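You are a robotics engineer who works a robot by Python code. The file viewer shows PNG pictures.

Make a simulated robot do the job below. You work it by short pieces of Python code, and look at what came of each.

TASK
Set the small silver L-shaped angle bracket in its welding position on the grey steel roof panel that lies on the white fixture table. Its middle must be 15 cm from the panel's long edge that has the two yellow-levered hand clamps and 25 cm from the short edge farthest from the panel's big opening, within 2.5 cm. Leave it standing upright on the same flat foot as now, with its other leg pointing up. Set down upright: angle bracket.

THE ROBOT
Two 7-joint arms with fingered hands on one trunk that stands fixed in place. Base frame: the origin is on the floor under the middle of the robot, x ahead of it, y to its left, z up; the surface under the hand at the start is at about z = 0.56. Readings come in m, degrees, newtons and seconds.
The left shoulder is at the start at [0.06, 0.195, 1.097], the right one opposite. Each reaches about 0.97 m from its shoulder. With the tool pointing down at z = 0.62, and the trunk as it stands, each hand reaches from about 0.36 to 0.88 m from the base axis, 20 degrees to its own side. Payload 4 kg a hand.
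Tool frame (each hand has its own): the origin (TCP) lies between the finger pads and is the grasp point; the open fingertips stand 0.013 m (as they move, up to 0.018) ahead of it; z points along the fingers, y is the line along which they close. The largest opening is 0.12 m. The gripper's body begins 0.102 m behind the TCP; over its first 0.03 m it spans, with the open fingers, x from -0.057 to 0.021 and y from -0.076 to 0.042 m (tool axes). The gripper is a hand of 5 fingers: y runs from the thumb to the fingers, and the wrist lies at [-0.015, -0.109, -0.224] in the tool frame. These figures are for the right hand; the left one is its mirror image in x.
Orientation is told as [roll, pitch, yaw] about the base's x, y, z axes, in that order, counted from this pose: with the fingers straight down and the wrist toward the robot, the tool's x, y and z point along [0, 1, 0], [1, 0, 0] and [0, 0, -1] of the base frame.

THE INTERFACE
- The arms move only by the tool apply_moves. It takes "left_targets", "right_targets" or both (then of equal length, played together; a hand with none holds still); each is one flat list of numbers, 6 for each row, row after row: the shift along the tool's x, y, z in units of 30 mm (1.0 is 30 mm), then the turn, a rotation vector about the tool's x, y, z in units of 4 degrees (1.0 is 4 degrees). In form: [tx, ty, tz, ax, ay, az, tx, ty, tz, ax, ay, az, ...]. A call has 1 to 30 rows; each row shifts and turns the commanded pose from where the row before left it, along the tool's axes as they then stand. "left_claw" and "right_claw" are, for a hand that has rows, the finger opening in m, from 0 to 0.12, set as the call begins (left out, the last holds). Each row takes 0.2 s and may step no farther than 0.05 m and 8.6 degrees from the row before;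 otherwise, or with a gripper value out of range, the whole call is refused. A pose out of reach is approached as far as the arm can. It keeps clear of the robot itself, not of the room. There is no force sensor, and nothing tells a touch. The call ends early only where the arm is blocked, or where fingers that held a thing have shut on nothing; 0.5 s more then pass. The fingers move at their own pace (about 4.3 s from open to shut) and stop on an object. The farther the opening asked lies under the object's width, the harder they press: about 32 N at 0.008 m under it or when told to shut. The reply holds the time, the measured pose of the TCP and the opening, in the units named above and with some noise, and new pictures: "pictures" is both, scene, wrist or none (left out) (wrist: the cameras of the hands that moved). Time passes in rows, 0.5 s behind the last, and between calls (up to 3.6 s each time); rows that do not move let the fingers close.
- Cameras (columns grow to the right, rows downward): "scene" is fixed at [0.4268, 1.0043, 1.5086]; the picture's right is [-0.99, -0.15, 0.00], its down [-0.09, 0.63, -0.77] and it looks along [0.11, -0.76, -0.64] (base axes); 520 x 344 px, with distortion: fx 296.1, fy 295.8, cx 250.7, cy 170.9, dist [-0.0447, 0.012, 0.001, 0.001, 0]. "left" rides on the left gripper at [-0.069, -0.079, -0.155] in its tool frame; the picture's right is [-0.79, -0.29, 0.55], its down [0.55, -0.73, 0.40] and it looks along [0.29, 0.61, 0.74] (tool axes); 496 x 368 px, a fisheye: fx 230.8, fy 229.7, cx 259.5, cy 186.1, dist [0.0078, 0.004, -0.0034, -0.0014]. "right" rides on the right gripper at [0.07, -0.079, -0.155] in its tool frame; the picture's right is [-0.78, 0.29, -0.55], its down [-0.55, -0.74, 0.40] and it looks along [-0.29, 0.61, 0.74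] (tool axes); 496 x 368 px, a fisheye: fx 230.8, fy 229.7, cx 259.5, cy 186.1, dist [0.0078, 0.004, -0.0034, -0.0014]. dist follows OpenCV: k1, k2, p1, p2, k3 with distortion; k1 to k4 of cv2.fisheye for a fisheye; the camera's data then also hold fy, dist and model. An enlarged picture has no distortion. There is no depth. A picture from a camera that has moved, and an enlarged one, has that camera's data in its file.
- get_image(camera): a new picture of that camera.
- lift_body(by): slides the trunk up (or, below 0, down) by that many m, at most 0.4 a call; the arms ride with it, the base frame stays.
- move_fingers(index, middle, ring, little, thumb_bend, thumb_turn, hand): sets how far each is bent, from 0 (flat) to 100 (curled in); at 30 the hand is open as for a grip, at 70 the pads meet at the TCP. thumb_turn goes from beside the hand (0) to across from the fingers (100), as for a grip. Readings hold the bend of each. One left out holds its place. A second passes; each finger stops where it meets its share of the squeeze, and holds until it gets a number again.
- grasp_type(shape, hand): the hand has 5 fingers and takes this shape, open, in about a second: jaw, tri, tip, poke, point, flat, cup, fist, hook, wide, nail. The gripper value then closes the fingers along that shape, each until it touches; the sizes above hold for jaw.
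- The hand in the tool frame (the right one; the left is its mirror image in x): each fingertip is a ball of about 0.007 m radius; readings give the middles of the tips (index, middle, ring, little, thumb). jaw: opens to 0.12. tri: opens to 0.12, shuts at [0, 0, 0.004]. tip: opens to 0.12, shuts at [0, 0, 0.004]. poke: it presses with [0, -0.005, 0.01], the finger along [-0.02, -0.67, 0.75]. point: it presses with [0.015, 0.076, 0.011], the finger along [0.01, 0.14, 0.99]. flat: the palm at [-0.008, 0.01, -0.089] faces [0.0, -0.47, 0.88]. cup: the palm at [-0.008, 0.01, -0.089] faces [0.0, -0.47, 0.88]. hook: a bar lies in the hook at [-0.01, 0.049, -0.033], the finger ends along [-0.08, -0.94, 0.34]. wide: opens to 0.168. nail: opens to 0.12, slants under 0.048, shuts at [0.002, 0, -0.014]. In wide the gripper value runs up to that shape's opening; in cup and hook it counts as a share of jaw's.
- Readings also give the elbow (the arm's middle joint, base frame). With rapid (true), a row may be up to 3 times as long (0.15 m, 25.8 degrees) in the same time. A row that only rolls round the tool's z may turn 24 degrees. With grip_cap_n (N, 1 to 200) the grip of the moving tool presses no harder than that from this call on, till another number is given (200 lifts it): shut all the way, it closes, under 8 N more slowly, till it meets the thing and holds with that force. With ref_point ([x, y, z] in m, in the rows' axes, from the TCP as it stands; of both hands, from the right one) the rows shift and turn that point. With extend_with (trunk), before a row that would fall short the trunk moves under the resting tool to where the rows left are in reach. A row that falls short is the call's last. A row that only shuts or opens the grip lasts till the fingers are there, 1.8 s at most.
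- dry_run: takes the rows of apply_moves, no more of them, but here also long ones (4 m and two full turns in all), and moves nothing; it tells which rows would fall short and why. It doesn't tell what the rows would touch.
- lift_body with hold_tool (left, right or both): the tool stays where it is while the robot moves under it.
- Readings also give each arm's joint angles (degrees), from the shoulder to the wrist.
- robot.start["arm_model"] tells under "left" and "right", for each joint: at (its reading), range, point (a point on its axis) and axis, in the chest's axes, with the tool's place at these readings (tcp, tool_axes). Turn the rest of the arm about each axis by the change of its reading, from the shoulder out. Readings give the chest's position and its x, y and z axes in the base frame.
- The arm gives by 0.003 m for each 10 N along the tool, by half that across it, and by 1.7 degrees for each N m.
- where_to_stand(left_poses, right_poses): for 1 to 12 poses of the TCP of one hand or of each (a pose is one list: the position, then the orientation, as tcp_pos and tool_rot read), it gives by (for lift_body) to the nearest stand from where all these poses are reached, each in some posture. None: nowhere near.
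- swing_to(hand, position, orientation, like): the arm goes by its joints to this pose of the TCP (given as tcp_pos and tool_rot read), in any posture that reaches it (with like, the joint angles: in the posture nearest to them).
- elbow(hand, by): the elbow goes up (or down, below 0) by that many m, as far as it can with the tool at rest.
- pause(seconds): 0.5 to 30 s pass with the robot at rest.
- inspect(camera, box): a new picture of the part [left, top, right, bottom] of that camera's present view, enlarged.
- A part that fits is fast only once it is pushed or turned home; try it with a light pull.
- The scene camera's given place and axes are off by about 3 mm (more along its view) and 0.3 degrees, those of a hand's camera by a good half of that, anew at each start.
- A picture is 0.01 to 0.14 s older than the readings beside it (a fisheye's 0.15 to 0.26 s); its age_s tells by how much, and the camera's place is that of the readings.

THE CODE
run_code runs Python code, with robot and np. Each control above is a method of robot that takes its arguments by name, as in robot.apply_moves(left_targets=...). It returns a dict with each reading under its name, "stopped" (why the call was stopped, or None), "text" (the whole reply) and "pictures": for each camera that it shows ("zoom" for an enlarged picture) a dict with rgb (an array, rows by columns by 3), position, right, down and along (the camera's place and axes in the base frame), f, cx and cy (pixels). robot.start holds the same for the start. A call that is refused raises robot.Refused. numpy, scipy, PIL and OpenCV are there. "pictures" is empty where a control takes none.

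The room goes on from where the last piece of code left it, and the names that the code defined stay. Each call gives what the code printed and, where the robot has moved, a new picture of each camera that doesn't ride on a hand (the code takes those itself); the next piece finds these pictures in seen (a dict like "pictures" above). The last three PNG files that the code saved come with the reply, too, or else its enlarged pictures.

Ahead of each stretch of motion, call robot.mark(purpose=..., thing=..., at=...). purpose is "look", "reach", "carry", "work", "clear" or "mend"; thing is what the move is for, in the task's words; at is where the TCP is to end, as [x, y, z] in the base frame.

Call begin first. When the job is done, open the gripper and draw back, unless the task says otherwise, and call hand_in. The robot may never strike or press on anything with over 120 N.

Request:
begin()

```text
The code runs in /workdir/runs/start0.
t: 0.0
left_tcp_pos: [0.3845, 0.5274, 1.1673]
left_tool_rot: [0.1, 0.1, 0.0]
left_width: 0.1197
left_shape: jaw
left_bend: [30.0, 30.0, 30.0, 30.0, 30.0, 97.0]
left_fingertips: [[-0.0059, 0.0672, 0.0046], [0.0112, 0.0674, 0.0042], [0.028, 0.0681, -0.0005], [0.0426, 0.0684, -0.0177], [0.0003, -0.0671, 0.0015]]
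left_joint angles: [23.5, -14.5, -8.4, 101.8, 4.0, 51.5, -40.4]
left_elbow: [0.0099, 0.2989, 1.4318]
right_tcp_pos: [0.545, 0.0291, 1.2029]
right_tool_rot: [0.0, 0.1, 0.0]
right_width: 0.1196
right_shape: jaw
right_bend: [30.0, 30.0, 30.0, 30.0, 30.0, 97.0]
right_fingertips: [[0.0068, 0.0667, 0.0054], [-0.0107, 0.067, 0.0043], [-0.028, 0.068, 0.0007], [-0.0425, 0.069, -0.0179], [-0.0003, -0.0671, 0.0023]]
right_joint angles: [-29.8, 15.6, 17.2, 103.2, -53.0, 58.6, 66.9]
right_elbow: [0.1675, -0.2358, 1.432]
trunk travel left (down, up): [-0.519, 0.071]
chest position: [0.0013, 0.0013, 1.0971]
chest axes: [[1.0, -0.0002, -0.001], [0.0002, 1.0, -0.001], [0.001, 0.001, 1.0]]
at 0 s; pictures: scene
```

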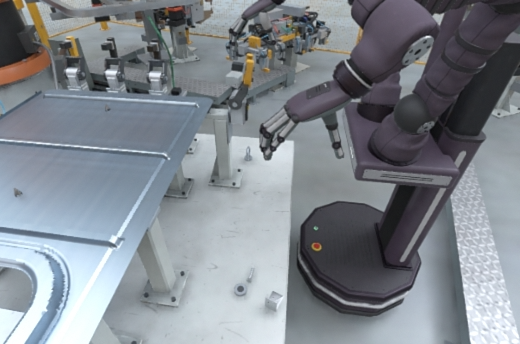

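```python
from PIL import Image
import cv2
print(robot.start.keys())
print(robot.start["arm_model"])
P={}
for c in ["scene","left","right"]:
    r=robot.get_image(camera=c)
    p=r["pictures"][c]; P[c]=p
    print(c,{k:v for k,v in p.items() if k!='rgb'})
    Image.fromarray(p['rgb']).resize((p['rgb'].shape[1]*2,p['rgb'].shape[0]*2),Image.LANCZOS).save(f"{c}0.png")
```

```text
dict_keys(['stopped', 'text', 't', 'left_tcp_pos', 'left_tool_rot', 'left_width', 'left_shape', 'left_bend', 'left_fingertips', 'left_joint angles', 'left_elbow', 'right_tcp_pos', 'right_tool_rot', 'right_width', 'right_shape', 'right_bend', 'right_fingertips', 'right_joint angles', 'right_elbow', 'trunk travel left (down, up)', 'chest position', 'chest axes', 'pictures', 'arm_model'])
{'left': {'at': [23.45, -14.47, -8.36, 101.81, 3.96, 51.5, -40.42], 'range': [[-129.0, 129.0], [-84.0, 118.0], [-147.0, 147.0], [2.0, 147.0], [-164.0, 164.0], [-115.0, 115.0], [-172.0, 172.0]], 'point': [[0.0591, 0.1367, -0.1556], [0.0589, 0.1935, 0.0005], [0.0346, 0.2186, 0.1003], [0.0088, 0.2986, 0.3352], [0.1029, 0.3692, 0.3549], [0.274, 0.5407, 0.2966], [0.3161, 0.5408, 0.2407]], 'axis': [[-0.0009, 0.3419, 0.9397], [-0.3977, 0.8621, -0.3141], [0.2301, -0.2377, -0.9437], [-0.5225, 0.7879, -0.3259], [-0.8507, -0.5074, 0.1372], [-0.5173, 0.7619, -0.3897], [-0.6025, -0.0009, 0.7981]], 'slides': [False, False, False, False, False, False, False], 'tcp': [0.3828, 0.526, 0.073], 'tool_axes': [[0.0002, 1.0, 0.0013], [1.0, -0.0002, 0.0009], [0.0009, 0.0013, -1.0]]}, 'right': {'at': [-29.75, 15.64, 17.21, 103.18, -53.01, 58.62, 66.89], 'range': [[-129.0, 129.0], [-84.0, 118.0], [-147.0, 147.0], [2.0, 147.0], [-164.0, 164.0], [-115.0, 115.0], [-172.0, 172.0]], 'point': [[0.0591, -0.1386, -0.1559], [0.0589, -0.1958, 0.0001],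 [0.0835, -0.2175, 0.1006], [0.1656, -0.2396, 0.3352], [0.2455, -0.1518, 0.346], [0.433, 0.0116, 0.3308], [0.4752, 0.0116, 0.2749]], 'axis': [[0.0009, 0.3439, -0.939], [-0.4966, 0.8152, 0.298], [0.233, -0.2055, 0.9505], [-0.7217, 0.6185, 0.3107], [0.5815, 0.7853, -0.2126], [-0.7341, 0.3939, -0.5531], [0.6021, 0.0011, -0.7984]], 'slides': [False, False, False, False, False, False, False], 'tcp': [0.5417, 0.0269, 0.1071], 'tool_axes': [[0.0005, 1.0, 0.0018], [1.0, -0.0005, 0.0003], [0.0003, 0.0018, -1.0]]}}
scene {'position': array([0.4268, 1.0043, 1.5086]), 'right': array([-0.9889, -0.1488,  0.    ]), 'down': array([-0.0948,  0.6302, -0.7706]), 'along': array([ 0.1147, -0.762 , -0.6373]), 'f': 296.1, 'cx': 250.7, 'cy': 170.9, 'fy': 295.8, 'dist': array([-0.0447,  0.012 ,  0.001 ,  0.001 ,  0.    ]), 'model': 'radial', 'age_s': 0.113}
left {'position': array([0.3068, 0.4599, 1.3226]), 'right': array([-0.2917, -0.7855, -0.5459]), 'down': array([-0.7354,  0.5492, -0.3971]), 'along': array([ 0.6116,  0.2856, -0.7378]), 'f': 230.8, 'cx': 259.5, 'cy': 186.1, 'fy': 229.7, 'dist': array([ 0.0078,  0.004 , -0.0034, -0.0014]), 'model': 'fisheye', 'age_s': 0.242}
right {'position': array([0.4652, 0.0993, 1.3567]), 'right': array([ 0.2916, -0.7854,  0.5459]), 'down': array([-0.7357, -0.5489, -0.3968]), 'along': array([ 0.6112, -0.286 , -0.738 ]), 'f': 230.8, 'cx': 259.5, 'cy': 186.1, 'fy': 229.7, 'dist': array([ 0.0078,  0.004 , -0.0034, -0.0014]), 'model': 'fisheye', 'age_s': 0.233}
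at 0 s; pictures: scene0.png, left0.png, right0.png
```

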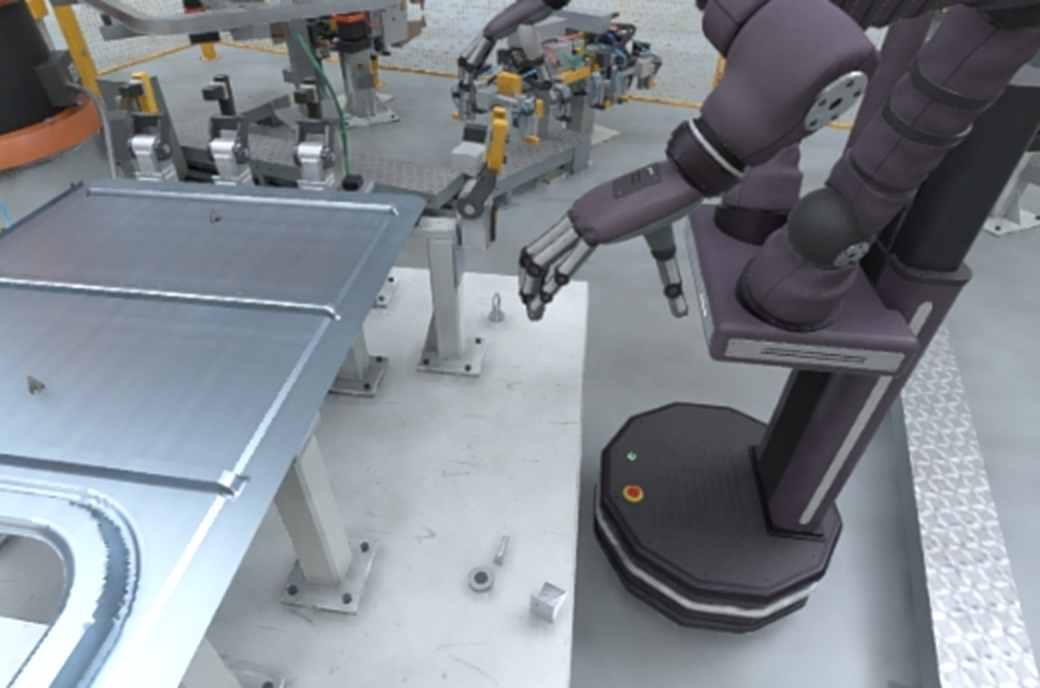

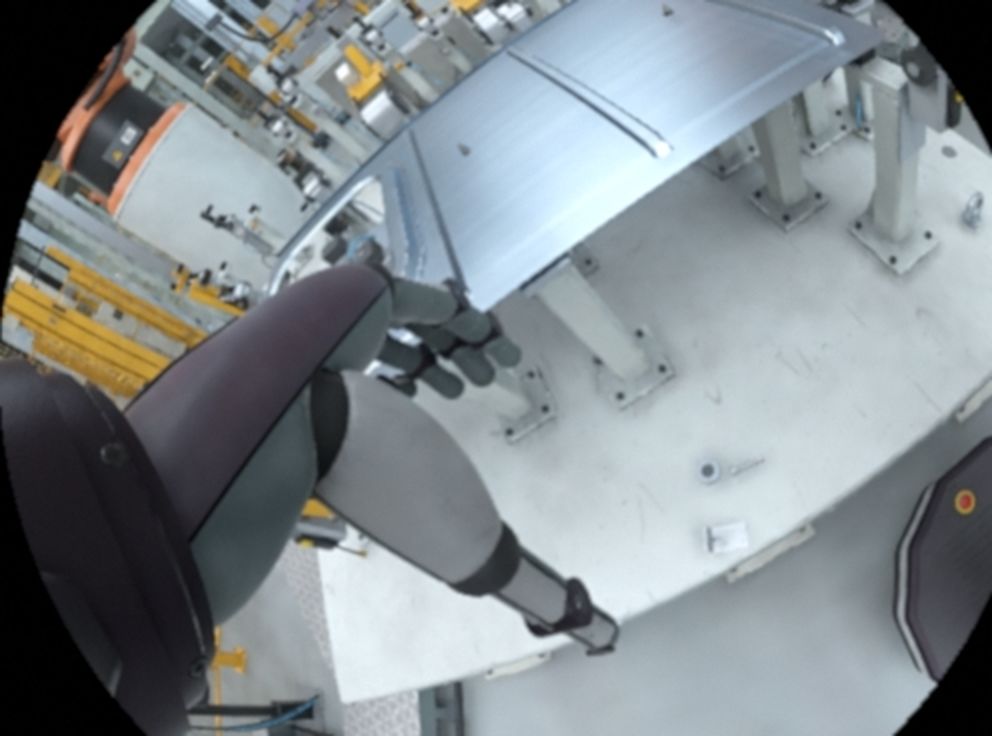

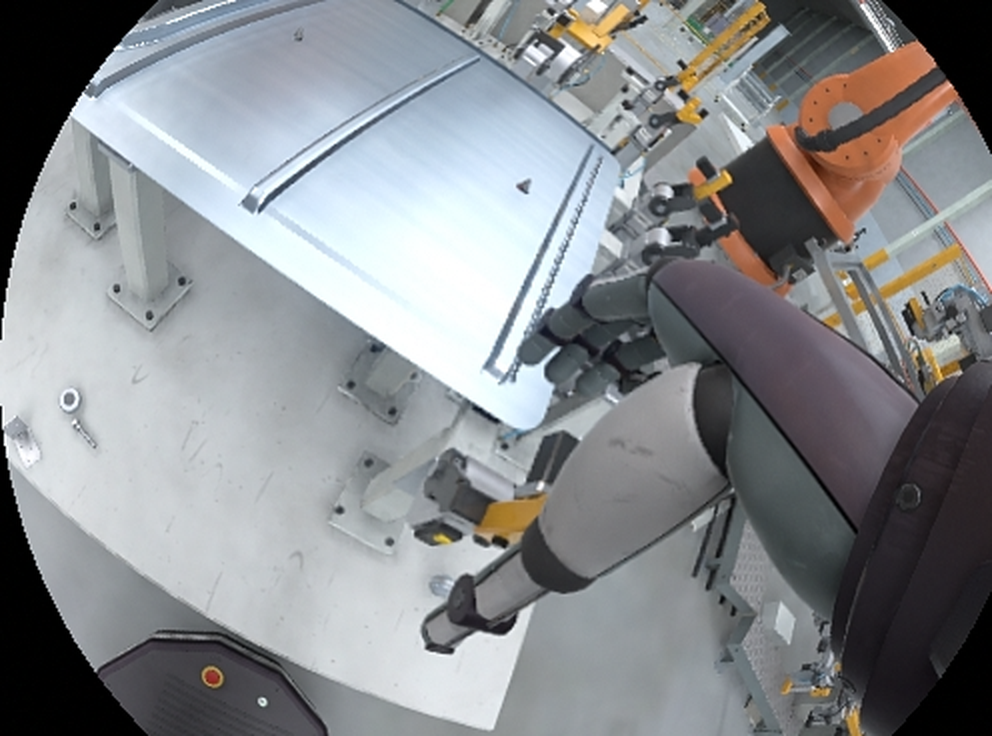

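```python
Z={}
def zoom(cam,box,name):
    r=robot.inspect(camera=cam,box=box)
    p=r["pictures"]["zoom"]; Z[name]=p
    Image.fromarray(p['rgb']).save(name+".png")
    print(name,p['rgb'].shape,{k:v for k,v in p.items() if k!='rgb'})
    return p
zoom("scene",[245,275,305,325],"sb")
zoom("left",[335,245,395,295],"lb")
zoom("right",[0,195,55,245],"rb")
```

```text
sb (347, 520, 3) {'position': array([0.4268, 1.0043, 1.5086]), 'right': array([-0.9889, -0.1488,  0.    ]), 'down': array([-0.0948,  0.6302, -0.7706]), 'along': array([ 0.1147, -0.762 , -0.6373]), 'f': 2002.2, 'cx': 94.2, 'cy': -708.1, 'age_s': 0.113}
lb (496, 496, 3) {'position': array([0.3068, 0.4599, 1.3226]), 'right': array([-0.2917, -0.7855, -0.5459]), 'down': array([-0.7354,  0.5492, -0.3971]), 'along': array([ 0.6116,  0.2856, -0.7378]), 'f': 1308.0, 'cx': -453.8, 'cy': -313.5, 'age_s': 0.242}
rb (496, 496, 3) {'position': array([0.4652, 0.0993, 1.3567]), 'right': array([ 0.2916, -0.7854,  0.5459]), 'down': array([-0.7357, -0.5489, -0.3968]), 'along': array([ 0.6112, -0.286 , -0.738 ]), 'f': 237.2, 'cx': 508.4, 'cy': -12.8, 'age_s': 0.233}
at 0 s; pictures: sb.png, lb.png, rb.png
```

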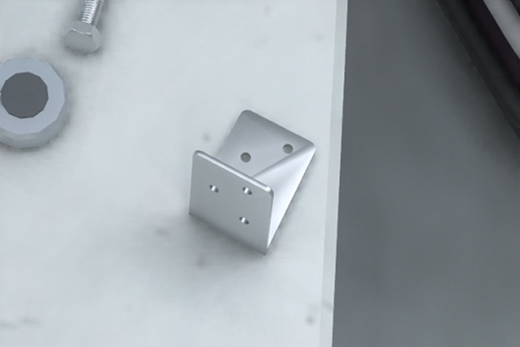

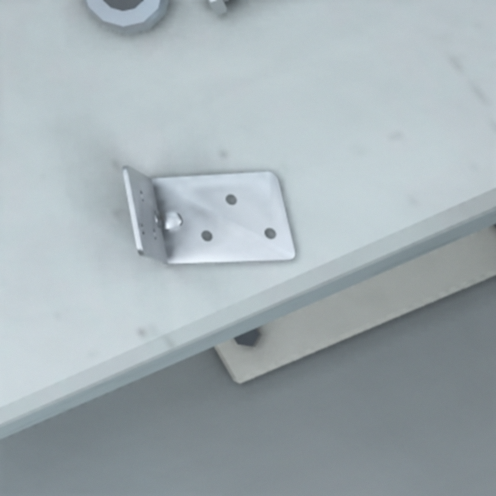

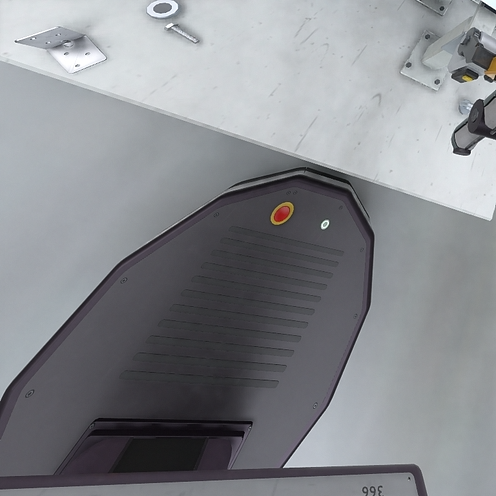

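```python
zoom("scene",[150,40,280,130],"sc")
zoom("left",[120,225,210,300],"lc")
zoom("right",[190,150,310,280],"rc")
```

```text
sc (347, 520, 3) {'position': array([0.4268, 1.0043, 1.5086]), 'right': array([-0.9889, -0.1488,  0.    ]), 'down': array([-0.0948,  0.6302, -0.7706]), 'along': array([ 0.1147, -0.762 , -0.6373]), 'f': 1114.6, 'cx': 396.9, 'cy': 500.9, 'age_s': 0.113}
lc (496, 496, 3) {'position': array([0.3068, 0.4599, 1.3226]), 'right': array([-0.2917, -0.7855, -0.5459]), 'down': array([-0.7354,  0.5492, -0.3971]), 'along': array([ 0.6116,  0.2856, -0.7378]), 'f': 915.6, 'cx': 697.3, 'cy': -117.8, 'age_s': 0.242}
rc (496, 496, 3) {'position': array([0.4652, 0.0993, 1.3567]), 'right': array([ 0.2916, -0.7854,  0.5459]), 'down': array([-0.7357, -0.5489, -0.3968]), 'along': array([ 0.6112, -0.286 , -0.738 ]), 'f': 812.6, 'cx': 285.7, 'cy': 132.8, 'age_s': 0.233}
at 0 s; pictures: sc.png, lc.png, rc.png
```

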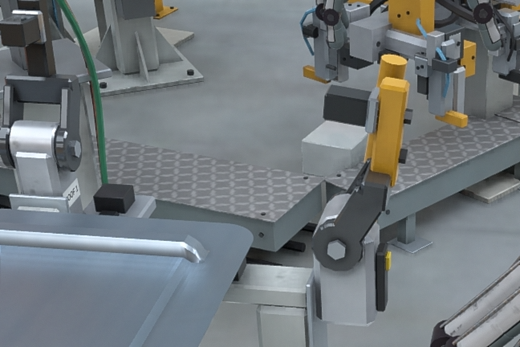

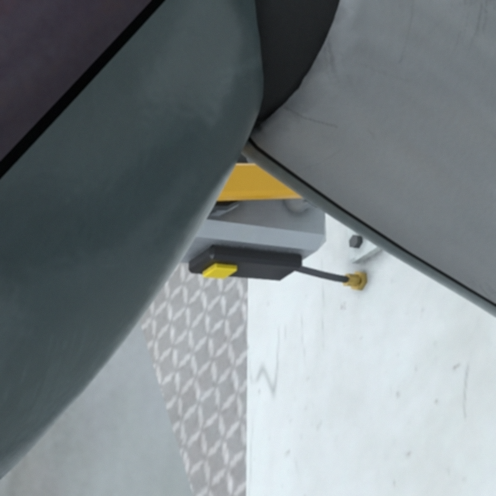

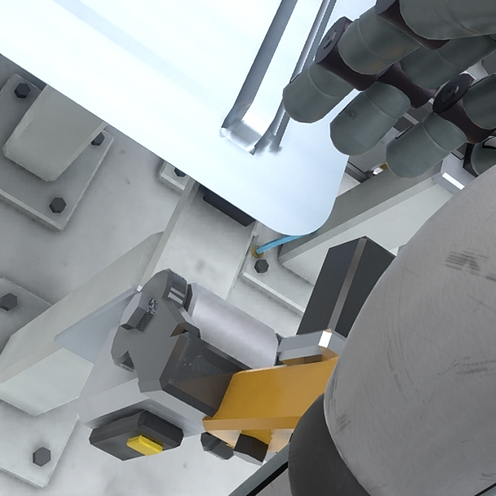

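```python
zoom("scene",[0,70,230,220],"sp")
zoom("right",[110,10,370,230],"rp")
zoom("left",[300,0,470,120],"lp")
```

```text
sp (347, 520, 3) {'position': array([0.4268, 1.0043, 1.5086]), 'right': array([-0.9889, -0.1488,  0.    ]), 'down': array([-0.0948,  0.6302, -0.7706]), 'along': array([ 0.1147, -0.762 , -0.6373]), 'f': 644.9, 'cx': 565.0, 'cy': 232.4, 'age_s': 0.113}
rp (496, 496, 3) {'position': array([0.4652, 0.0993, 1.3567]), 'right': array([ 0.2916, -0.7854,  0.5459]), 'down': array([-0.7357, -0.5489, -0.3968]), 'along': array([ 0.6112, -0.286 , -0.738 ]), 'f': 298.2, 'cx': 297.5, 'cy': 390.3, 'age_s': 0.233}
lp (496, 496, 3) {'position': array([0.3068, 0.4599, 1.3226]), 'right': array([-0.2917, -0.7855, -0.5459]), 'down': array([-0.7354,  0.5492, -0.3971]), 'along': array([ 0.6116,  0.2856, -0.7378]), 'f': 252.7, 'cx': -46.2, 'cy': 541.8, 'age_s': 0.242}
at 0 s; pictures: sp.png, rp.png, lp.png
```

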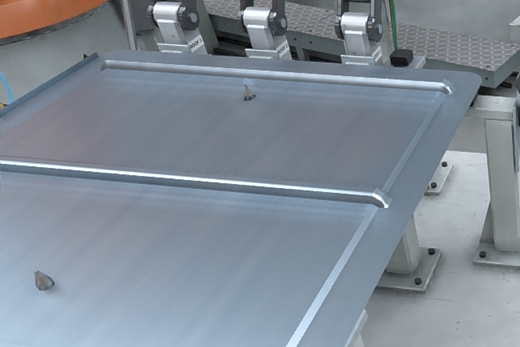

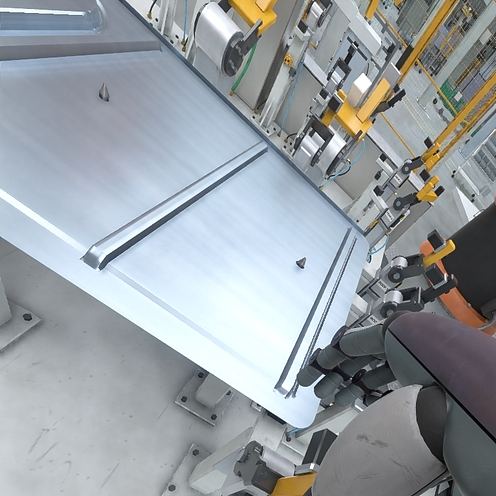

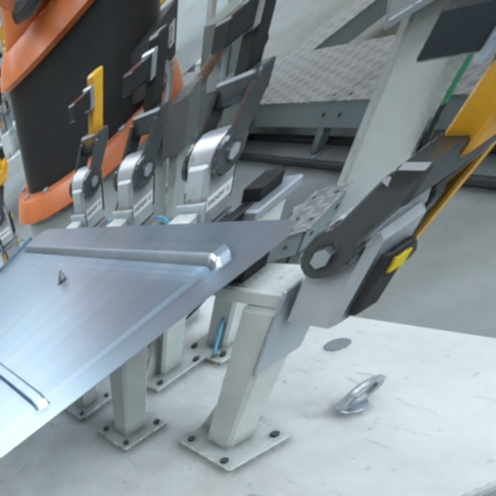

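```python
def ray(p,u,v):
    f=p['f']; fy=p.get('fy',f)
    K=np.array([[f,0,p['cx']],[0,fy,p['cy']],[0,0,1.]])
    pt=np.array([[[u,v]]],float)
    m=p.get('model')
    if m=='fisheye':
        xd=(u-p['cx'])/f; yd=(v-p['cy'])/fy; td=np.hypot(xd,yd); k=p['dist']; t=td
        for i in range(30):
            t=td/(1+k[0]*t**2+k[1]*t**4+k[2]*t**6+k[3]*t**8)
        d=np.array([np.sin(t)*xd/td,np.sin(t)*yd/td,np.cos(t)])
    elif m=='radial':
        x,y=cv2.undistortPoints(pt,K,np.array(p['dist']))[0,0]; d=np.array([x,y,1])
    else:
        d=np.array([(u-p['cx'])/f,(v-p['cy'])/fy,1])
    w=d[0]*p['right']+d[1]*p['down']+d[2]*p['along']
    return np.array(p['position']),w/np.linalg.norm(w)
def proj(p,X):
    X=np.atleast_2d(X)-p['position']
    c=np.stack([X@p['right'],X@p['down'],X@p['along']],1)
    f=p['f']; fy=p.get('fy',f); m=p.get('model')
    if m=='fisheye':
        r=np.hypot(c[:,0],c[:,1]); t=np.arctan2(r,c[:,2]);k=p['dist']
        td=t*(1+k[0]*t**2+k[1]*t**4+k[2]*t**6+k[3]*t**8)
        return np.stack([p['cx']+f*td*c[:,0]/r,p['cy']+fy*td*c[:,1]/r],1)
    if m=='radial':
        K=np.array([[f,0,p['cx']],[0,fy,p['cy']],[0,0,1.]])
        return cv2.projectPoints(c,np.zeros(3),np.zeros(3),K,np.array(p['dist']))[0][:,0]
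    return np.stack([p['cx']+f*c[:,0]/c[:,2],p['cy']+fy*c[:,1]/c[:,2]],1)
def tri(*obs):
    A=np.zeros((3,3));b=np.zeros(3);R=[]
    for p,u,v in obs:
        o,d=ray(Z[p] if isinstance(p,str) else p,u,v); M=np.eye(3)-np.outer(d,d);A+=M;b+=M@o;R.append((o,M))
    X=np.linalg.solve(A,b)
    return X.round(4),[round(float(np.linalg.norm(M@(X-o))),4) for o,M in R]
def onz(p,u,v,z):
    o,d=ray(Z[p] if isinstance(p,str) else p,u,v); return (o+d*(z-o[2])/d[2]).round(4)
zoom("scene",[140,85,230,170],"s1")
zoom("right",[110,80,150,120],"r1")
zoom("right",[230,165,285,220],"r2")
```

```text
s1 (347, 520, 3) {'position': array([0.4268, 1.0043, 1.5086]), 'right': array([-0.9889, -0.1488,  0.    ]), 'down': array([-0.0948,  0.6302, -0.7706]), 'along': array([ 0.1147, -0.762 , -0.6373]), 'f': 1191.2, 'cx': 526.9, 'cy': 350.1, 'age_s': 0.113}
r1 (496, 496, 3) {'position': array([0.4652, 0.0993, 1.3567]), 'right': array([ 0.2916, -0.7854,  0.5459]), 'down': array([-0.7357, -0.5489, -0.3968]), 'along': array([ 0.6112, -0.286 , -0.738 ]), 'f': 1675.7, 'cx': 1381.1, 'cy': 1008.7, 'age_s': 0.233}
r2 (496, 496, 3) {'position': array([0.4652, 0.0993, 1.3567]), 'right': array([ 0.2916, -0.7854,  0.5459]), 'down': array([-0.7357, -0.5489, -0.3968]), 'along': array([ 0.6112, -0.286 , -0.738 ]), 'f': 1850.3, 'cx': 264.4, 'cy': 195.1, 'age_s': 0.233}
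at 0 s; pictures: s1.png, r1.png, r2.png
```

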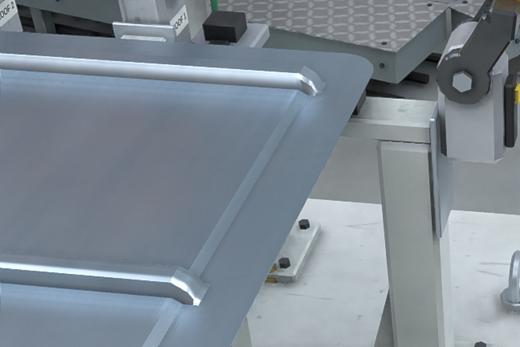

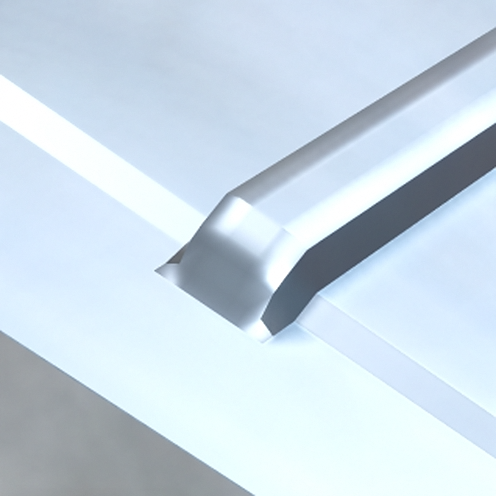

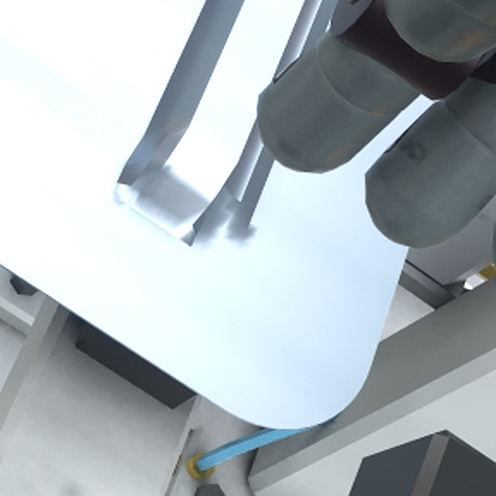

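```python
zoom("scene",[150,143,190,170],"s2")
zoom("scene",[178,90,222,120],"s3")
zoom("left",[315,58,350,93],"l2")
```

```text
s2 (347, 520, 3) {'position': array([0.4268, 1.0043, 1.5086]), 'right': array([-0.9889, -0.1488,  0.    ]), 'down': array([-0.0948,  0.6302, -0.7706]), 'along': array([ 0.1147, -0.762 , -0.6373]), 'f': 3779.8, 'cx': 1295.5, 'cy': 358.8, 'age_s': 0.113}
s3 (347, 520, 3) {'position': array([0.4268, 1.0043, 1.5086]), 'right': array([-0.9889, -0.1488,  0.    ]), 'down': array([-0.0948,  0.6302, -0.7706]), 'along': array([ 0.1147, -0.762 , -0.6373]), 'f': 3369.4, 'cx': 840.8, 'cy': 928.0, 'age_s': 0.113}
l2 (496, 496, 3) {'position': array([0.3068, 0.4599, 1.3226]), 'right': array([-0.2917, -0.7855, -0.5459]), 'down': array([-0.7354,  0.5492, -0.3971]), 'along': array([ 0.6116,  0.2856, -0.7378]), 'f': 1850.3, 'cx': -421.8, 'cy': 1263.1, 'age_s': 0.242}
at 0 s; pictures: s2.png, s3.png, l2.png
```

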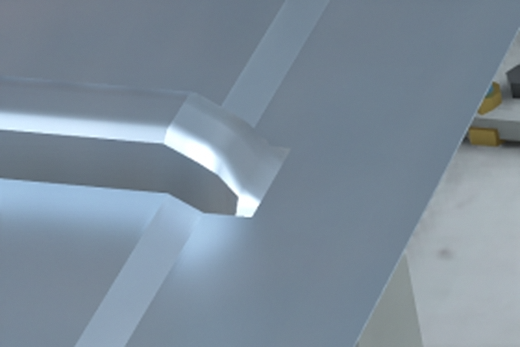

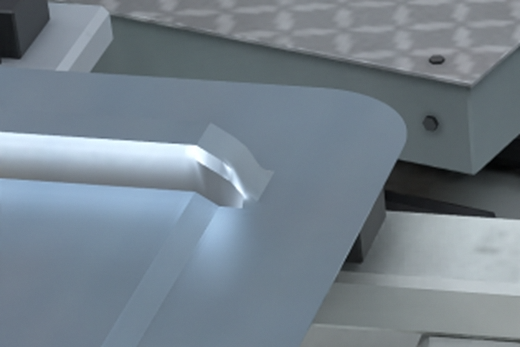

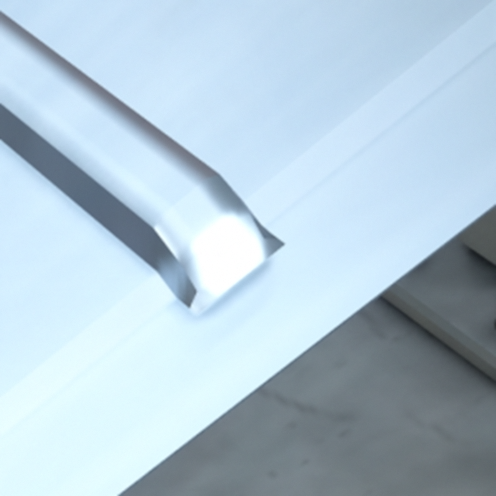

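```python
zoom("scene",[90,95,130,122],"s4")
zoom("right",[245,75,285,115],"r4")
zoom("left",[395,3,450,45],"l3")
```

```text
s4 (347, 520, 3) {'position': array([0.4268, 1.0043, 1.5086]), 'right': array([-0.9889, -0.1488,  0.    ]), 'down': array([-0.0948,  0.6302, -0.7706]), 'along': array([ 0.1147, -0.762 , -0.6373]), 'f': 3673.8, 'cx': 2031.0, 'cy': 960.0, 'age_s': 0.113}
r4 (496, 496, 3) {'position': array([0.4652, 0.0993, 1.3567]), 'right': array([ 0.2916, -0.7854,  0.5459]), 'down': array([-0.7357, -0.5489, -0.3968]), 'along': array([ 0.6112, -0.286 , -0.738 ]), 'f': 1850.3, 'cx': 199.8, 'cy': 1030.6, 'age_s': 0.233}
l3 (496, 496, 3) {'position': array([0.3068, 0.4599, 1.3226]), 'right': array([-0.2917, -0.7855, -0.5459]), 'down': array([-0.7354,  0.5492, -0.3971]), 'along': array([ 0.6116,  0.2856, -0.7378]), 'f': 363.0, 'cx': -282.5, 'cy': 778.2, 'age_s': 0.242}
at 0 s; pictures: s4.png, r4.png, l3.png
```

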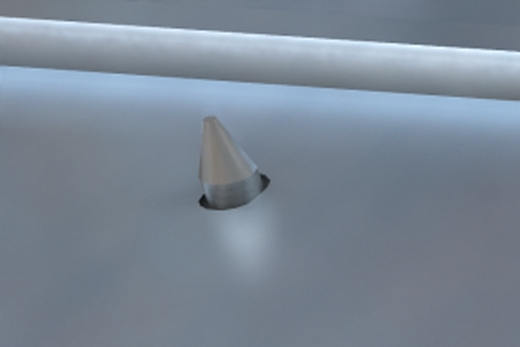

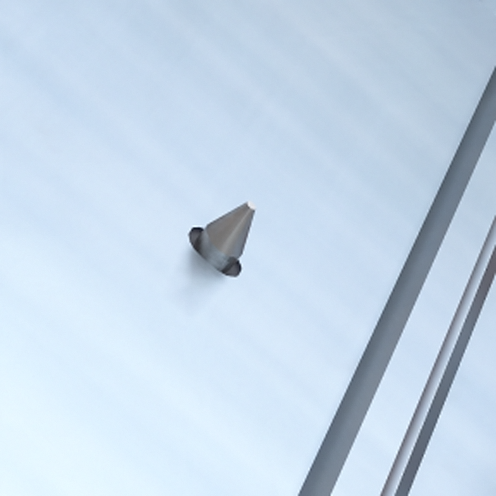

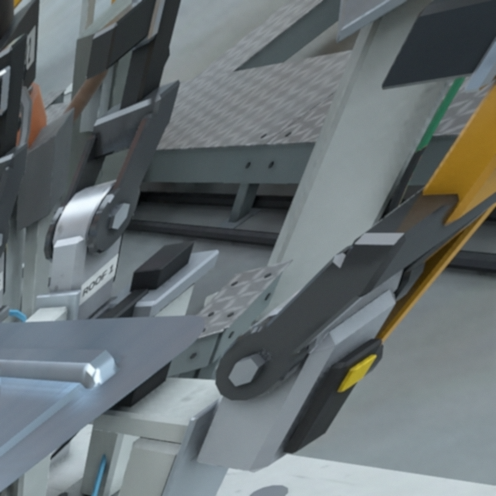

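```python
print("mid rib end -y",tri(("s2",290,148),("r1",263,343),("l2",285,244)))
print("mid rib end +y",tri(("s2",251,217),("r1",154,271),("l2",194,317)))
print("rib top -y",tri(("s2",191,93),("r1",306,249),("l2",218,174)))
print("pin tip",tri(("s4",209,118),("r4",250,205)))
print("pin base",tri(("s4",234,192),("r4",215,252)))
print("end rib +y corner",tri(("s3",243,207),("r2",114,193)))
# bracket
print("foot far corner A",tri(("sb",245,109),("lb",277,170)))
print("foot far corner B",tri(("sb",317,145),("lb",297,260)))
print("hole1",tri(("sb",246,157),("lb",231,199.5)))
print("hole2",tri(("sb",288,149),("lb",270,233.5)))
print("top A",tri(("sb",194,150),("lb",124,166)))
print("top B",tri(("sb",273,191),("lb",140,255)))
print("heel B",tri(("sb",266,253),("lb",166,264)))
print("heel A",tri(("sb",189,213),("lb",150,178)))
```

```text
mid rib end -y (array([0.7783, 0.2965, 0.9478]), [0.0083, 0.0053, 0.0035])
mid rib end +y (array([0.778 , 0.325 , 0.9477]), [0.0083, 0.0052, 0.0033])
rib top -y (array([0.799 , 0.3005, 0.965 ]), [0.0085, 0.0057, 0.0033])
pin tip (array([1.139 , 0.0544, 0.9764]), [0.0071, 0.0071])
pin base (array([1.1395, 0.0539, 0.951 ]), [0.0069, 0.0069])
end rib +y corner (array([ 0.7845, -0.0186,  0.9476]), [0.0092, 0.0092])
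foot far corner A (array([0.4243, 0.4908, 0.5591]), [0.0042, 0.0042])
foot far corner B (array([0.3871, 0.5057, 0.5622]), [0.0048, 0.0048])
hole1 (array([0.4212, 0.5168, 0.5618]), [0.0045, 0.0045])
hole2 (array([0.4012, 0.5097, 0.562 ]), [0.0046, 0.0046])
top A (array([0.445 , 0.5465, 0.6184]), [0.0048, 0.0048])
top B (array([0.4079, 0.5607, 0.62  ]), [0.0044, 0.0044])
heel B (array([0.4079, 0.5605, 0.5595]), [0.0043, 0.0043])
heel A (array([0.4459, 0.5459, 0.5569]), [0.0043, 0.0043])
at 0 s; pictures: none, as the robot has not moved
```

```python
zoom("scene",[130,262,200,312],"s5")
zoom("left",[288,155,345,212],"l5")
zoom("right",[48,120,100,172],"r5")
```

```text
s5 (347, 520, 3) {'position': array([0.4268, 1.0043, 1.5086]), 'right': array([-0.9889, -0.1488,  0.    ]), 'down': array([-0.0948,  0.6302, -0.7706]), 'along': array([ 0.1147, -0.762 , -0.6373]), 'f': 1982.0, 'cx': 841.7, 'cy': -613.6, 'age_s': 0.113}
l5 (496, 496, 3) {'position': array([0.3068, 0.4599, 1.3226]), 'right': array([-0.2917, -0.7855, -0.5459]), 'down': array([-0.7354,  0.5492, -0.3971]), 'along': array([ 0.6116,  0.2856, -0.7378]), 'f': 1850.3, 'cx': -228.0, 'cy': 270.6, 'age_s': 0.242}
r5 (496, 496, 3) {'position': array([0.4652, 0.0993, 1.3567]), 'right': array([ 0.2916, -0.7854,  0.5459]), 'down': array([-0.7357, -0.5489, -0.3968]), 'along': array([ 0.6112, -0.286 , -0.738 ]), 'f': 950.9, 'cx': 1279.1, 'cy': 483.6, 'age_s': 0.233}
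at 0 s; pictures: s5.png, l5.png, r5.png
```

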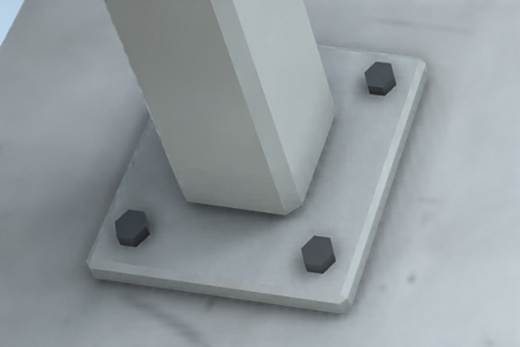

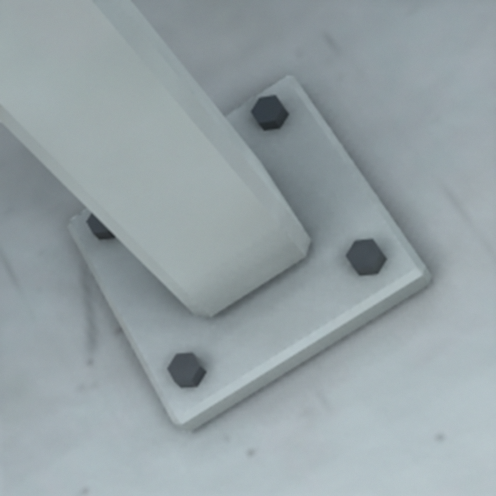

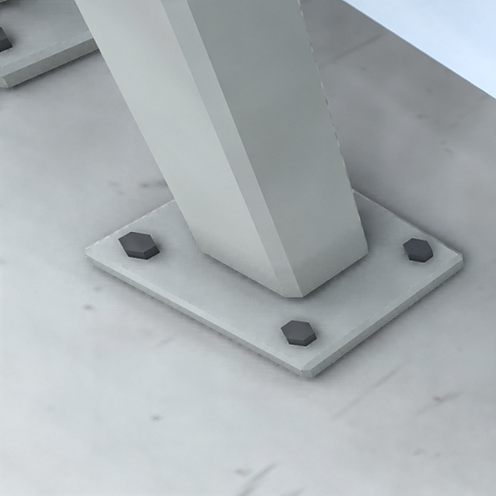

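```python
zoom("scene",[292,220,342,256],"s6")
zoom("left",[468,236,496,266],"l6")
zoom("right",[95,325,140,362],"r6")
```

```text
s6 (347, 520, 3) {'position': array([0.4268, 1.0043, 1.5086]), 'right': array([-0.9889, -0.1488,  0.    ]), 'down': array([-0.0948,  0.6302, -0.7706]), 'along': array([ 0.1147, -0.762 , -0.6373]), 'f': 2814.6, 'cx': -373.0, 'cy': -467.5, 'age_s': 0.113}
l6 (496, 496, 3) {'position': array([0.3068, 0.4599, 1.3226]), 'right': array([-0.2917, -0.7855, -0.5459]), 'down': array([-0.7354,  0.5492, -0.3971]), 'along': array([ 0.6116,  0.2856, -0.7378]), 'f': 1063.6, 'cx': -1367.0, 'cy': -232.4, 'age_s': 0.242}
r6 (496, 496, 3) {'position': array([0.4652, 0.0993, 1.3567]), 'right': array([ 0.2916, -0.7854,  0.5459]), 'down': array([-0.7357, -0.5489, -0.3968]), 'along': array([ 0.6112, -0.286 , -0.738 ]), 'f': 993.5, 'cx': 1150.5, 'cy': -752.5, 'age_s': 0.233}
at 0 s; pictures: s6.png, l6.png, r6.png
```

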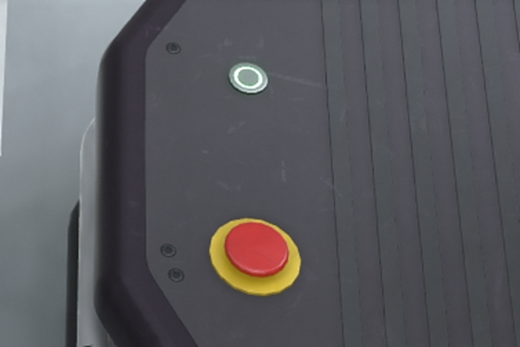

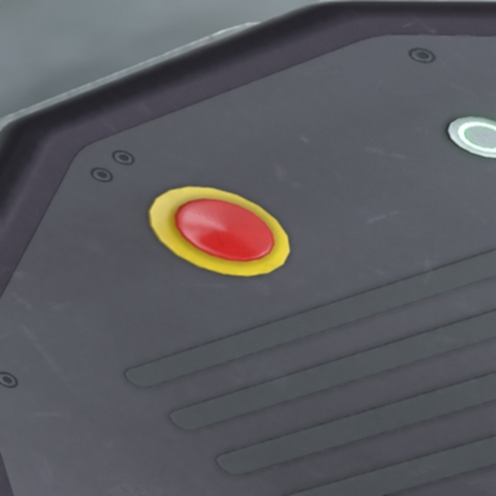

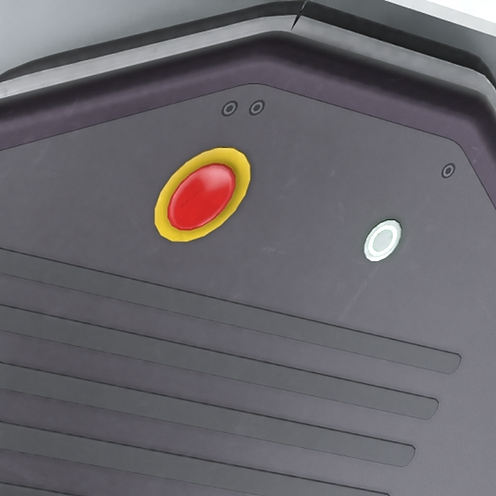

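```python
zoom("scene",[0,178,40,206],"s7")
zoom("left",[215,58,250,93],"l7")
zoom("right",[135,3,165,33],"r7")
```

```text
s7 (347, 520, 3) {'position': array([0.4268, 1.0043, 1.5086]), 'right': array([-0.9889, -0.1488,  0.    ]), 'down': array([-0.0948,  0.6302, -0.7706]), 'along': array([ 0.1147, -0.762 , -0.6373]), 'f': 3552.0, 'cx': 3102.6, 'cy': -84.7, 'age_s': 0.113}
l7 (496, 496, 3) {'position': array([0.3068, 0.4599, 1.3226]), 'right': array([-0.2917, -0.7855, -0.5459]), 'down': array([-0.7354,  0.5492, -0.3971]), 'along': array([ 0.6116,  0.2856, -0.7378]), 'f': 1850.3, 'cx': 489.6, 'cy': 1227.9, 'age_s': 0.242}
r7 (496, 496, 3) {'position': array([0.4652, 0.0993, 1.3567]), 'right': array([ 0.2916, -0.7854,  0.5459]), 'down': array([-0.7357, -0.5489, -0.3968]), 'along': array([ 0.6112, -0.286 , -0.738 ]), 'f': 1490.2, 'cx': 1223.6, 'cy': 1747.4, 'age_s': 0.233}
at 0 s; pictures: s7.png, l7.png, r7.png
```

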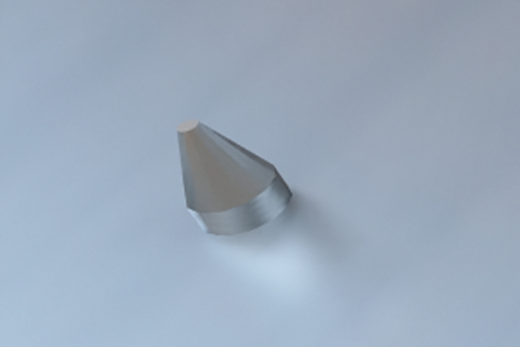

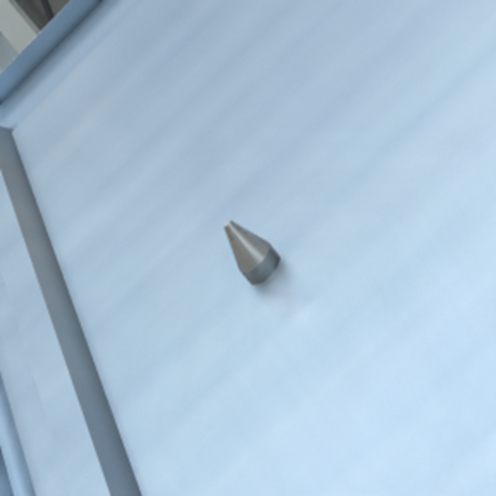

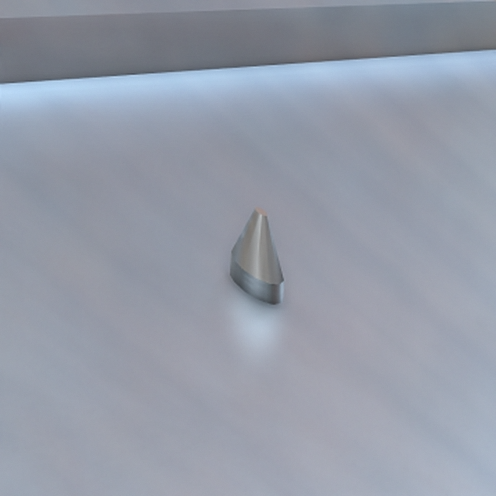

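```python
zoom("right",[2,206,24,236],"r8")
zoom("left",[324,0,346,16],"l8")
zoom("scene",[250,110,355,175],"s8")
```

```text
r8 (496, 496, 3) {'position': array([0.4652, 0.0993, 1.3567]), 'right': array([ 0.2916, -0.7854,  0.5459]), 'down': array([-0.7357, -0.5489, -0.3968]), 'along': array([ 0.6112, -0.286 , -0.738 ]), 'f': 247.0, 'cx': 529.6, 'cy': -34.0, 'age_s': 0.233}
l8 (496, 496, 3) {'position': array([0.3068, 0.4599, 1.3226]), 'right': array([-0.2917, -0.7855, -0.5459]), 'down': array([-0.7354,  0.5492, -0.3971]), 'along': array([ 0.6116,  0.2856, -0.7378]), 'f': 1850.3, 'cx': -557.1, 'cy': 2147.1, 'age_s': 0.242}
s8 (347, 520, 3) {'position': array([0.4268, 1.0043, 1.5086]), 'right': array([-0.9889, -0.1488,  0.    ]), 'down': array([-0.0948,  0.6302, -0.7706]), 'along': array([ 0.1147, -0.762 , -0.6373]), 'f': 1457.1, 'cx': 3.4, 'cy': 314.4, 'age_s': 0.113}
at 0 s; pictures: r8.png, l8.png, s8.png
```

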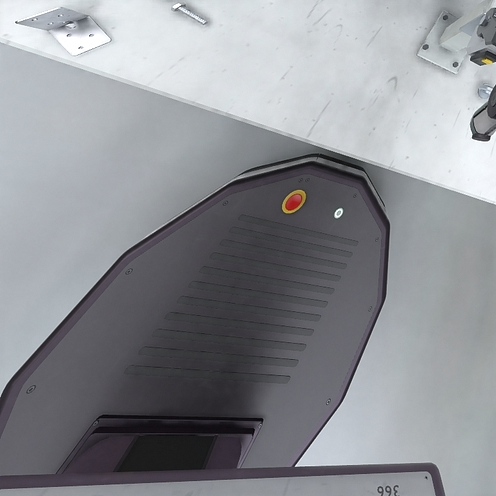

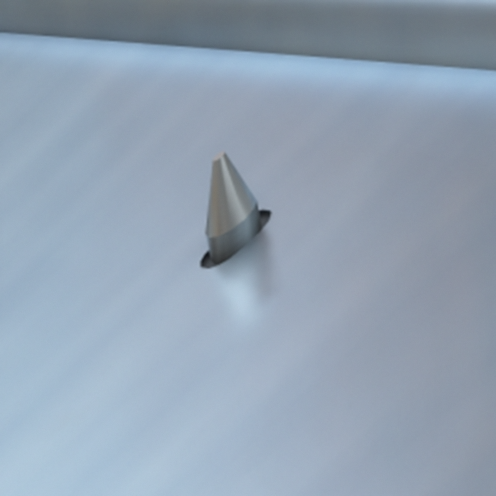

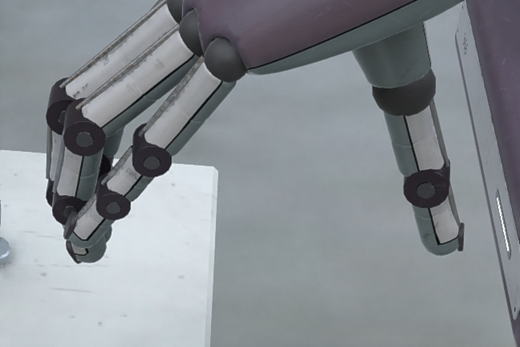

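```python
from scipy.optimize import least_squares
from scipy.spatial.transform import Rotation as Rot
R0=np.array([[0,1,0],[1,0,0],[0,0,-1.]]).T
def toolR(rpy): return Rot.from_euler('xyz',rpy,degrees=True).as_matrix()@R0
OBS={
'ribA':[("s2",290,148),("r1",263,343),("l2",285,244)],
'ribB':[("s2",251,217),("r1",154,271),("l2",194,317)],
'ribT':[("s2",191,93),("r1",306,249),("l2",218,174)],
'pin1':[("s4",209.5,118.5),("r4",250,205),("l8",219.5,156)],
'pin1b':[("s4",234.5,192),("r4",215,252),("l8",235.5,239)],
'pin2':[("s7",188,126),("r7",260,211),("l7",228.5,224)],
'erib':[("s3",243,207),("r2",114,193)],
'b1':[("s5",380,74),("l5",366,255),("r5",297,330)],
'b2':[("s5",318,250),("l5",184,368),("r5",137,242)],
'b3':[("l5",268,110),("r5",417,247)],
'sc1':[("s6",168,250.5),("l6",123,157),("r6",256.5,107)],
'sc2':[("s6",176,275),("l6",101.5,174.5),("r6",229.5,108)],
'sc3':[("s6",173.5,48),("l6",422,55),("r6",447.5,170.5)],
'h1':[("sb",246,157),("lb",231,199.5)],
'h2':[("sb",288,149),("lb",270,233.5)],
}
st=robot.start
thumb=np.array(st['left_tcp_pos'])+toolR(st['left_tool_rot'])@np.array(st['left_fingertips'][4])
print(proj(Z['s8'],np.array(st['left_tcp_pos'])+np.array(st['left_fingertips'])@toolR(st['left_tool_rot']).T))
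def adj(p,d):
    q=dict(p); R=Rot.from_rotvec(d[3:]).as_matrix()
    q['position']=p['position']+d[:3]
    for k in('right','down','along'): q[k]=R@p[k]
    return q
names=list(OBS); X0=np.array([tri(*OBS[n])[0] for n in names])
ci={'s':0,'l':1,'r':2}
def res(x):
    C=x[:18].reshape(3,6); X=dict(zip(names,x[18:].reshape(-1,3))); r=[]
    for n in names:
        for z,u,v in OBS[n]:
            r+=list((proj(adj(Z[z],C[ci[z[0]]]),X[n])[0]-[u,v])/(1.2 if n not in('erib','ribT') else 4))
    r+=list(C[0,:3]/.004)+list(C[0,3:]/np.radians(.3))
    for i in(1,2): r+=list(C[i,:3]/.002)+list(C[i,3:]/np.radians(.2))
    r+=[(X['pin1'][2]-X['pin2'][2])/.0005,(X['b1'][2]-X['b2'][2])/.0005,(X['sc1'][1]+X['sc2'][1])/.004]
    r+=list((proj(adj(Z['s8'],C[0]),thumb)[0]-[441,236])/4)
    return np.array(r)
s=least_squares(res,np.r_[np.zeros(18),X0.ravel()],x_scale=.001)
C=s.x[:18].reshape(3,6); print(s.cost,len(s.fun)); print(np.c_[C[:,:3]*1000,np.degrees(C[:,3:])].round(2))
for n,X in zip(names,s.x[18:].reshape(-1,3)): print(n,X.round(4))
print(s.fun.round(1))
```

```text
[[119.77729972 215.90787763]
 [115.53646641 239.92865444]
 [110.38284006 255.65333165]
 [108.01989598 242.13608122]
 [462.04751351 248.05247393]]
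241.0507680949893 105
[[ -4.83  13.6   -1.49  -0.23   0.18  -0.12]
 [ -2.54 -11.18  -0.16  -0.43   0.16   0.33]
 [  4.16 -20.91   3.85  -0.87  -0.1    0.07]]
ribA [0.7906 0.2785 0.9313]
ribB [0.7903 0.308  0.9307]
ribT [0.8118 0.2828 0.9493]
pin1 [1.1623 0.0265 0.9619]
pin1b [1.1613 0.027  0.937 ]
pin2 [1.1565 0.5312 0.9595]
erib [ 0.7965 -0.0503  0.9313]
b1 [0.7517 0.4699 0.5409]
b2 [0.7513 0.5681 0.5408]
b3 [0.8514 0.4713 0.5392]
sc1 [0.2581 0.0184 0.1945]
sc2 [0.2537 0.0342 0.1943]
sc3 [ 0.2547 -0.1271  0.199 ]
h1 [0.4169 0.5043 0.5224]
h2 [0.3961 0.4968 0.5221]
[  0.7   0.1   0.7  -0.7  -0.2   0.5   0.3   1.3   0.2  -1.6   1.6  -0.6
   0.5   0.1   0.5  -0.5  -0.1   0.4  -1.8   0.5  -0.1   4.2  -0.1   1.4
  -1.   -1.9  -1.8   2.   -0.4   0.1   1.2  -0.2   0.7  -2.5  -2.1  -1.9
   0.8   0.6   0.5  -0.7  -0.5   0.7   0.3  -0.6  -0.4   0.9  -1.2   0.
   1.5  -1.   -1.6  -0.1  -0.1  -0.1  -0.    0.2   0.5   0.4   0.4  -0.2
   2.4   0.7   0.5   0.4   0.5  -0.3   2.2   0.7   1.4  -0.5  -0.6   0.2
   0.7  -0.3  -0.7  -0.2   0.1   0.7  -0.6  -0.2   0.1   0.6  -1.2   3.4
  -0.4  -0.8   0.6  -0.4  -1.3  -5.6  -0.1  -2.2   0.8   1.7   2.1 -10.5
   1.9  -4.3  -0.5   0.4   4.9   0.3  13.1  -0.   -1.6]
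at 0 s; pictures: none, as the robot has not moved
```

```python
def res(x):
    C=x[:18].reshape(3,6); X=dict(zip(names,x[18:].reshape(-1,3))); r=[]
    for n in names:
        for z,u,v in OBS[n]:
            r+=list((proj(adj(Z[z],C[ci[z[0]]]),X[n])[0]-[u,v])/(1.2 if n not in('erib','ribT','pin1b') else 4))
    r+=list(C[0,:3]/.005)+list(C[0,3:]/np.radians(.35))
    for i in(1,2): r+=list(C[i,:3]/.002)+list(C[i,3:]/np.radians(.2))
    r+=[(X['pin1'][2]-X['pin2'][2])/.0005,(X['b1'][2]-X['b2'][2])/.0005]
    r+=list((proj(adj(Z['s8'],C[0]),thumb)[0]-[441,236])/4)
    return np.array(r)
s=least_squares(res,np.r_[np.zeros(18),X0.ravel()],x_scale=.001)
C=s.x[:18].reshape(3,6); print(s.cost,len(s.fun)); print(np.c_[C[:,:3]*1000,np.degrees(C[:,3:])].round(2))
for n,X in zip(names,s.x[18:].reshape(-1,3)): print(n,X.round(4))
print(s.fun.round(1))
```

```text
8.843371732074633 104
[[-3.24 -0.44 -4.99  0.11  0.13 -0.5 ]
 [-0.83 -1.59  1.69  0.16  0.03  0.12]
 [ 0.09  0.57  1.04 -0.   -0.01 -0.01]]
ribA [0.7723 0.2973 0.9488]
ribB [0.7721 0.3256 0.9486]
ribT [0.7927 0.3011 0.9661]
pin1 [1.1233 0.0563 0.9786]
pin1b [1.1238 0.056  0.9536]
pin2 [1.1224 0.5378 0.9786]
erib [ 0.7756 -0.0167  0.9472]
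b1 [0.7344 0.485  0.5807]
b2 [0.7346 0.5789 0.5808]
b3 [0.8287 0.4855 0.5802]
sc1 [0.2629 0.0618 0.2501]
sc2 [0.2588 0.0768 0.2498]
sc3 [ 0.2591 -0.0779  0.2508]
h1 [0.416  0.5189 0.5599]
h2 [0.396  0.5118 0.5594]
[-0.1 -0.4  0.1  0.2 -0.2  0.4 -0.5  0.7 -0.5 -0.6  1.4 -0.6  0.2 -0.1
  0.3 -0.2 -0.1  0.4  0.2 -0.2  0.4  0.3 -0.5  0.3 -0.1 -0.2 -0.1  0.1
  0.1  0.1  0.2 -0.   0.2  0.2 -0.9  0.1  0.8  0.6  0.5 -0.7  0.4  0.1
 -0.6 -0.5 -0.1  0.6 -0.2  0.3  0.5 -0.4 -0.4  0.1 -0.2 -0.1 -0.1  0.3
 -0.1 -0.1 -0.1  0.3  0.1 -0.1 -0.  -0.1  0.   0.2  0.  -0.1 -0.1 -0.1
  0.1  0.3 -0.  -0.3 -0.1 -0.   0.   0.1 -0.  -0.   0.   0.  -0.6 -0.1
 -1.   0.3  0.4 -1.4 -0.4 -0.8  0.8  0.8  0.1  0.6  0.   0.3  0.5 -0.
 -0.1 -0.   0.1 -0.1  0.5 -0.8]
at 0 s; pictures: none, as the robot has not moved
```

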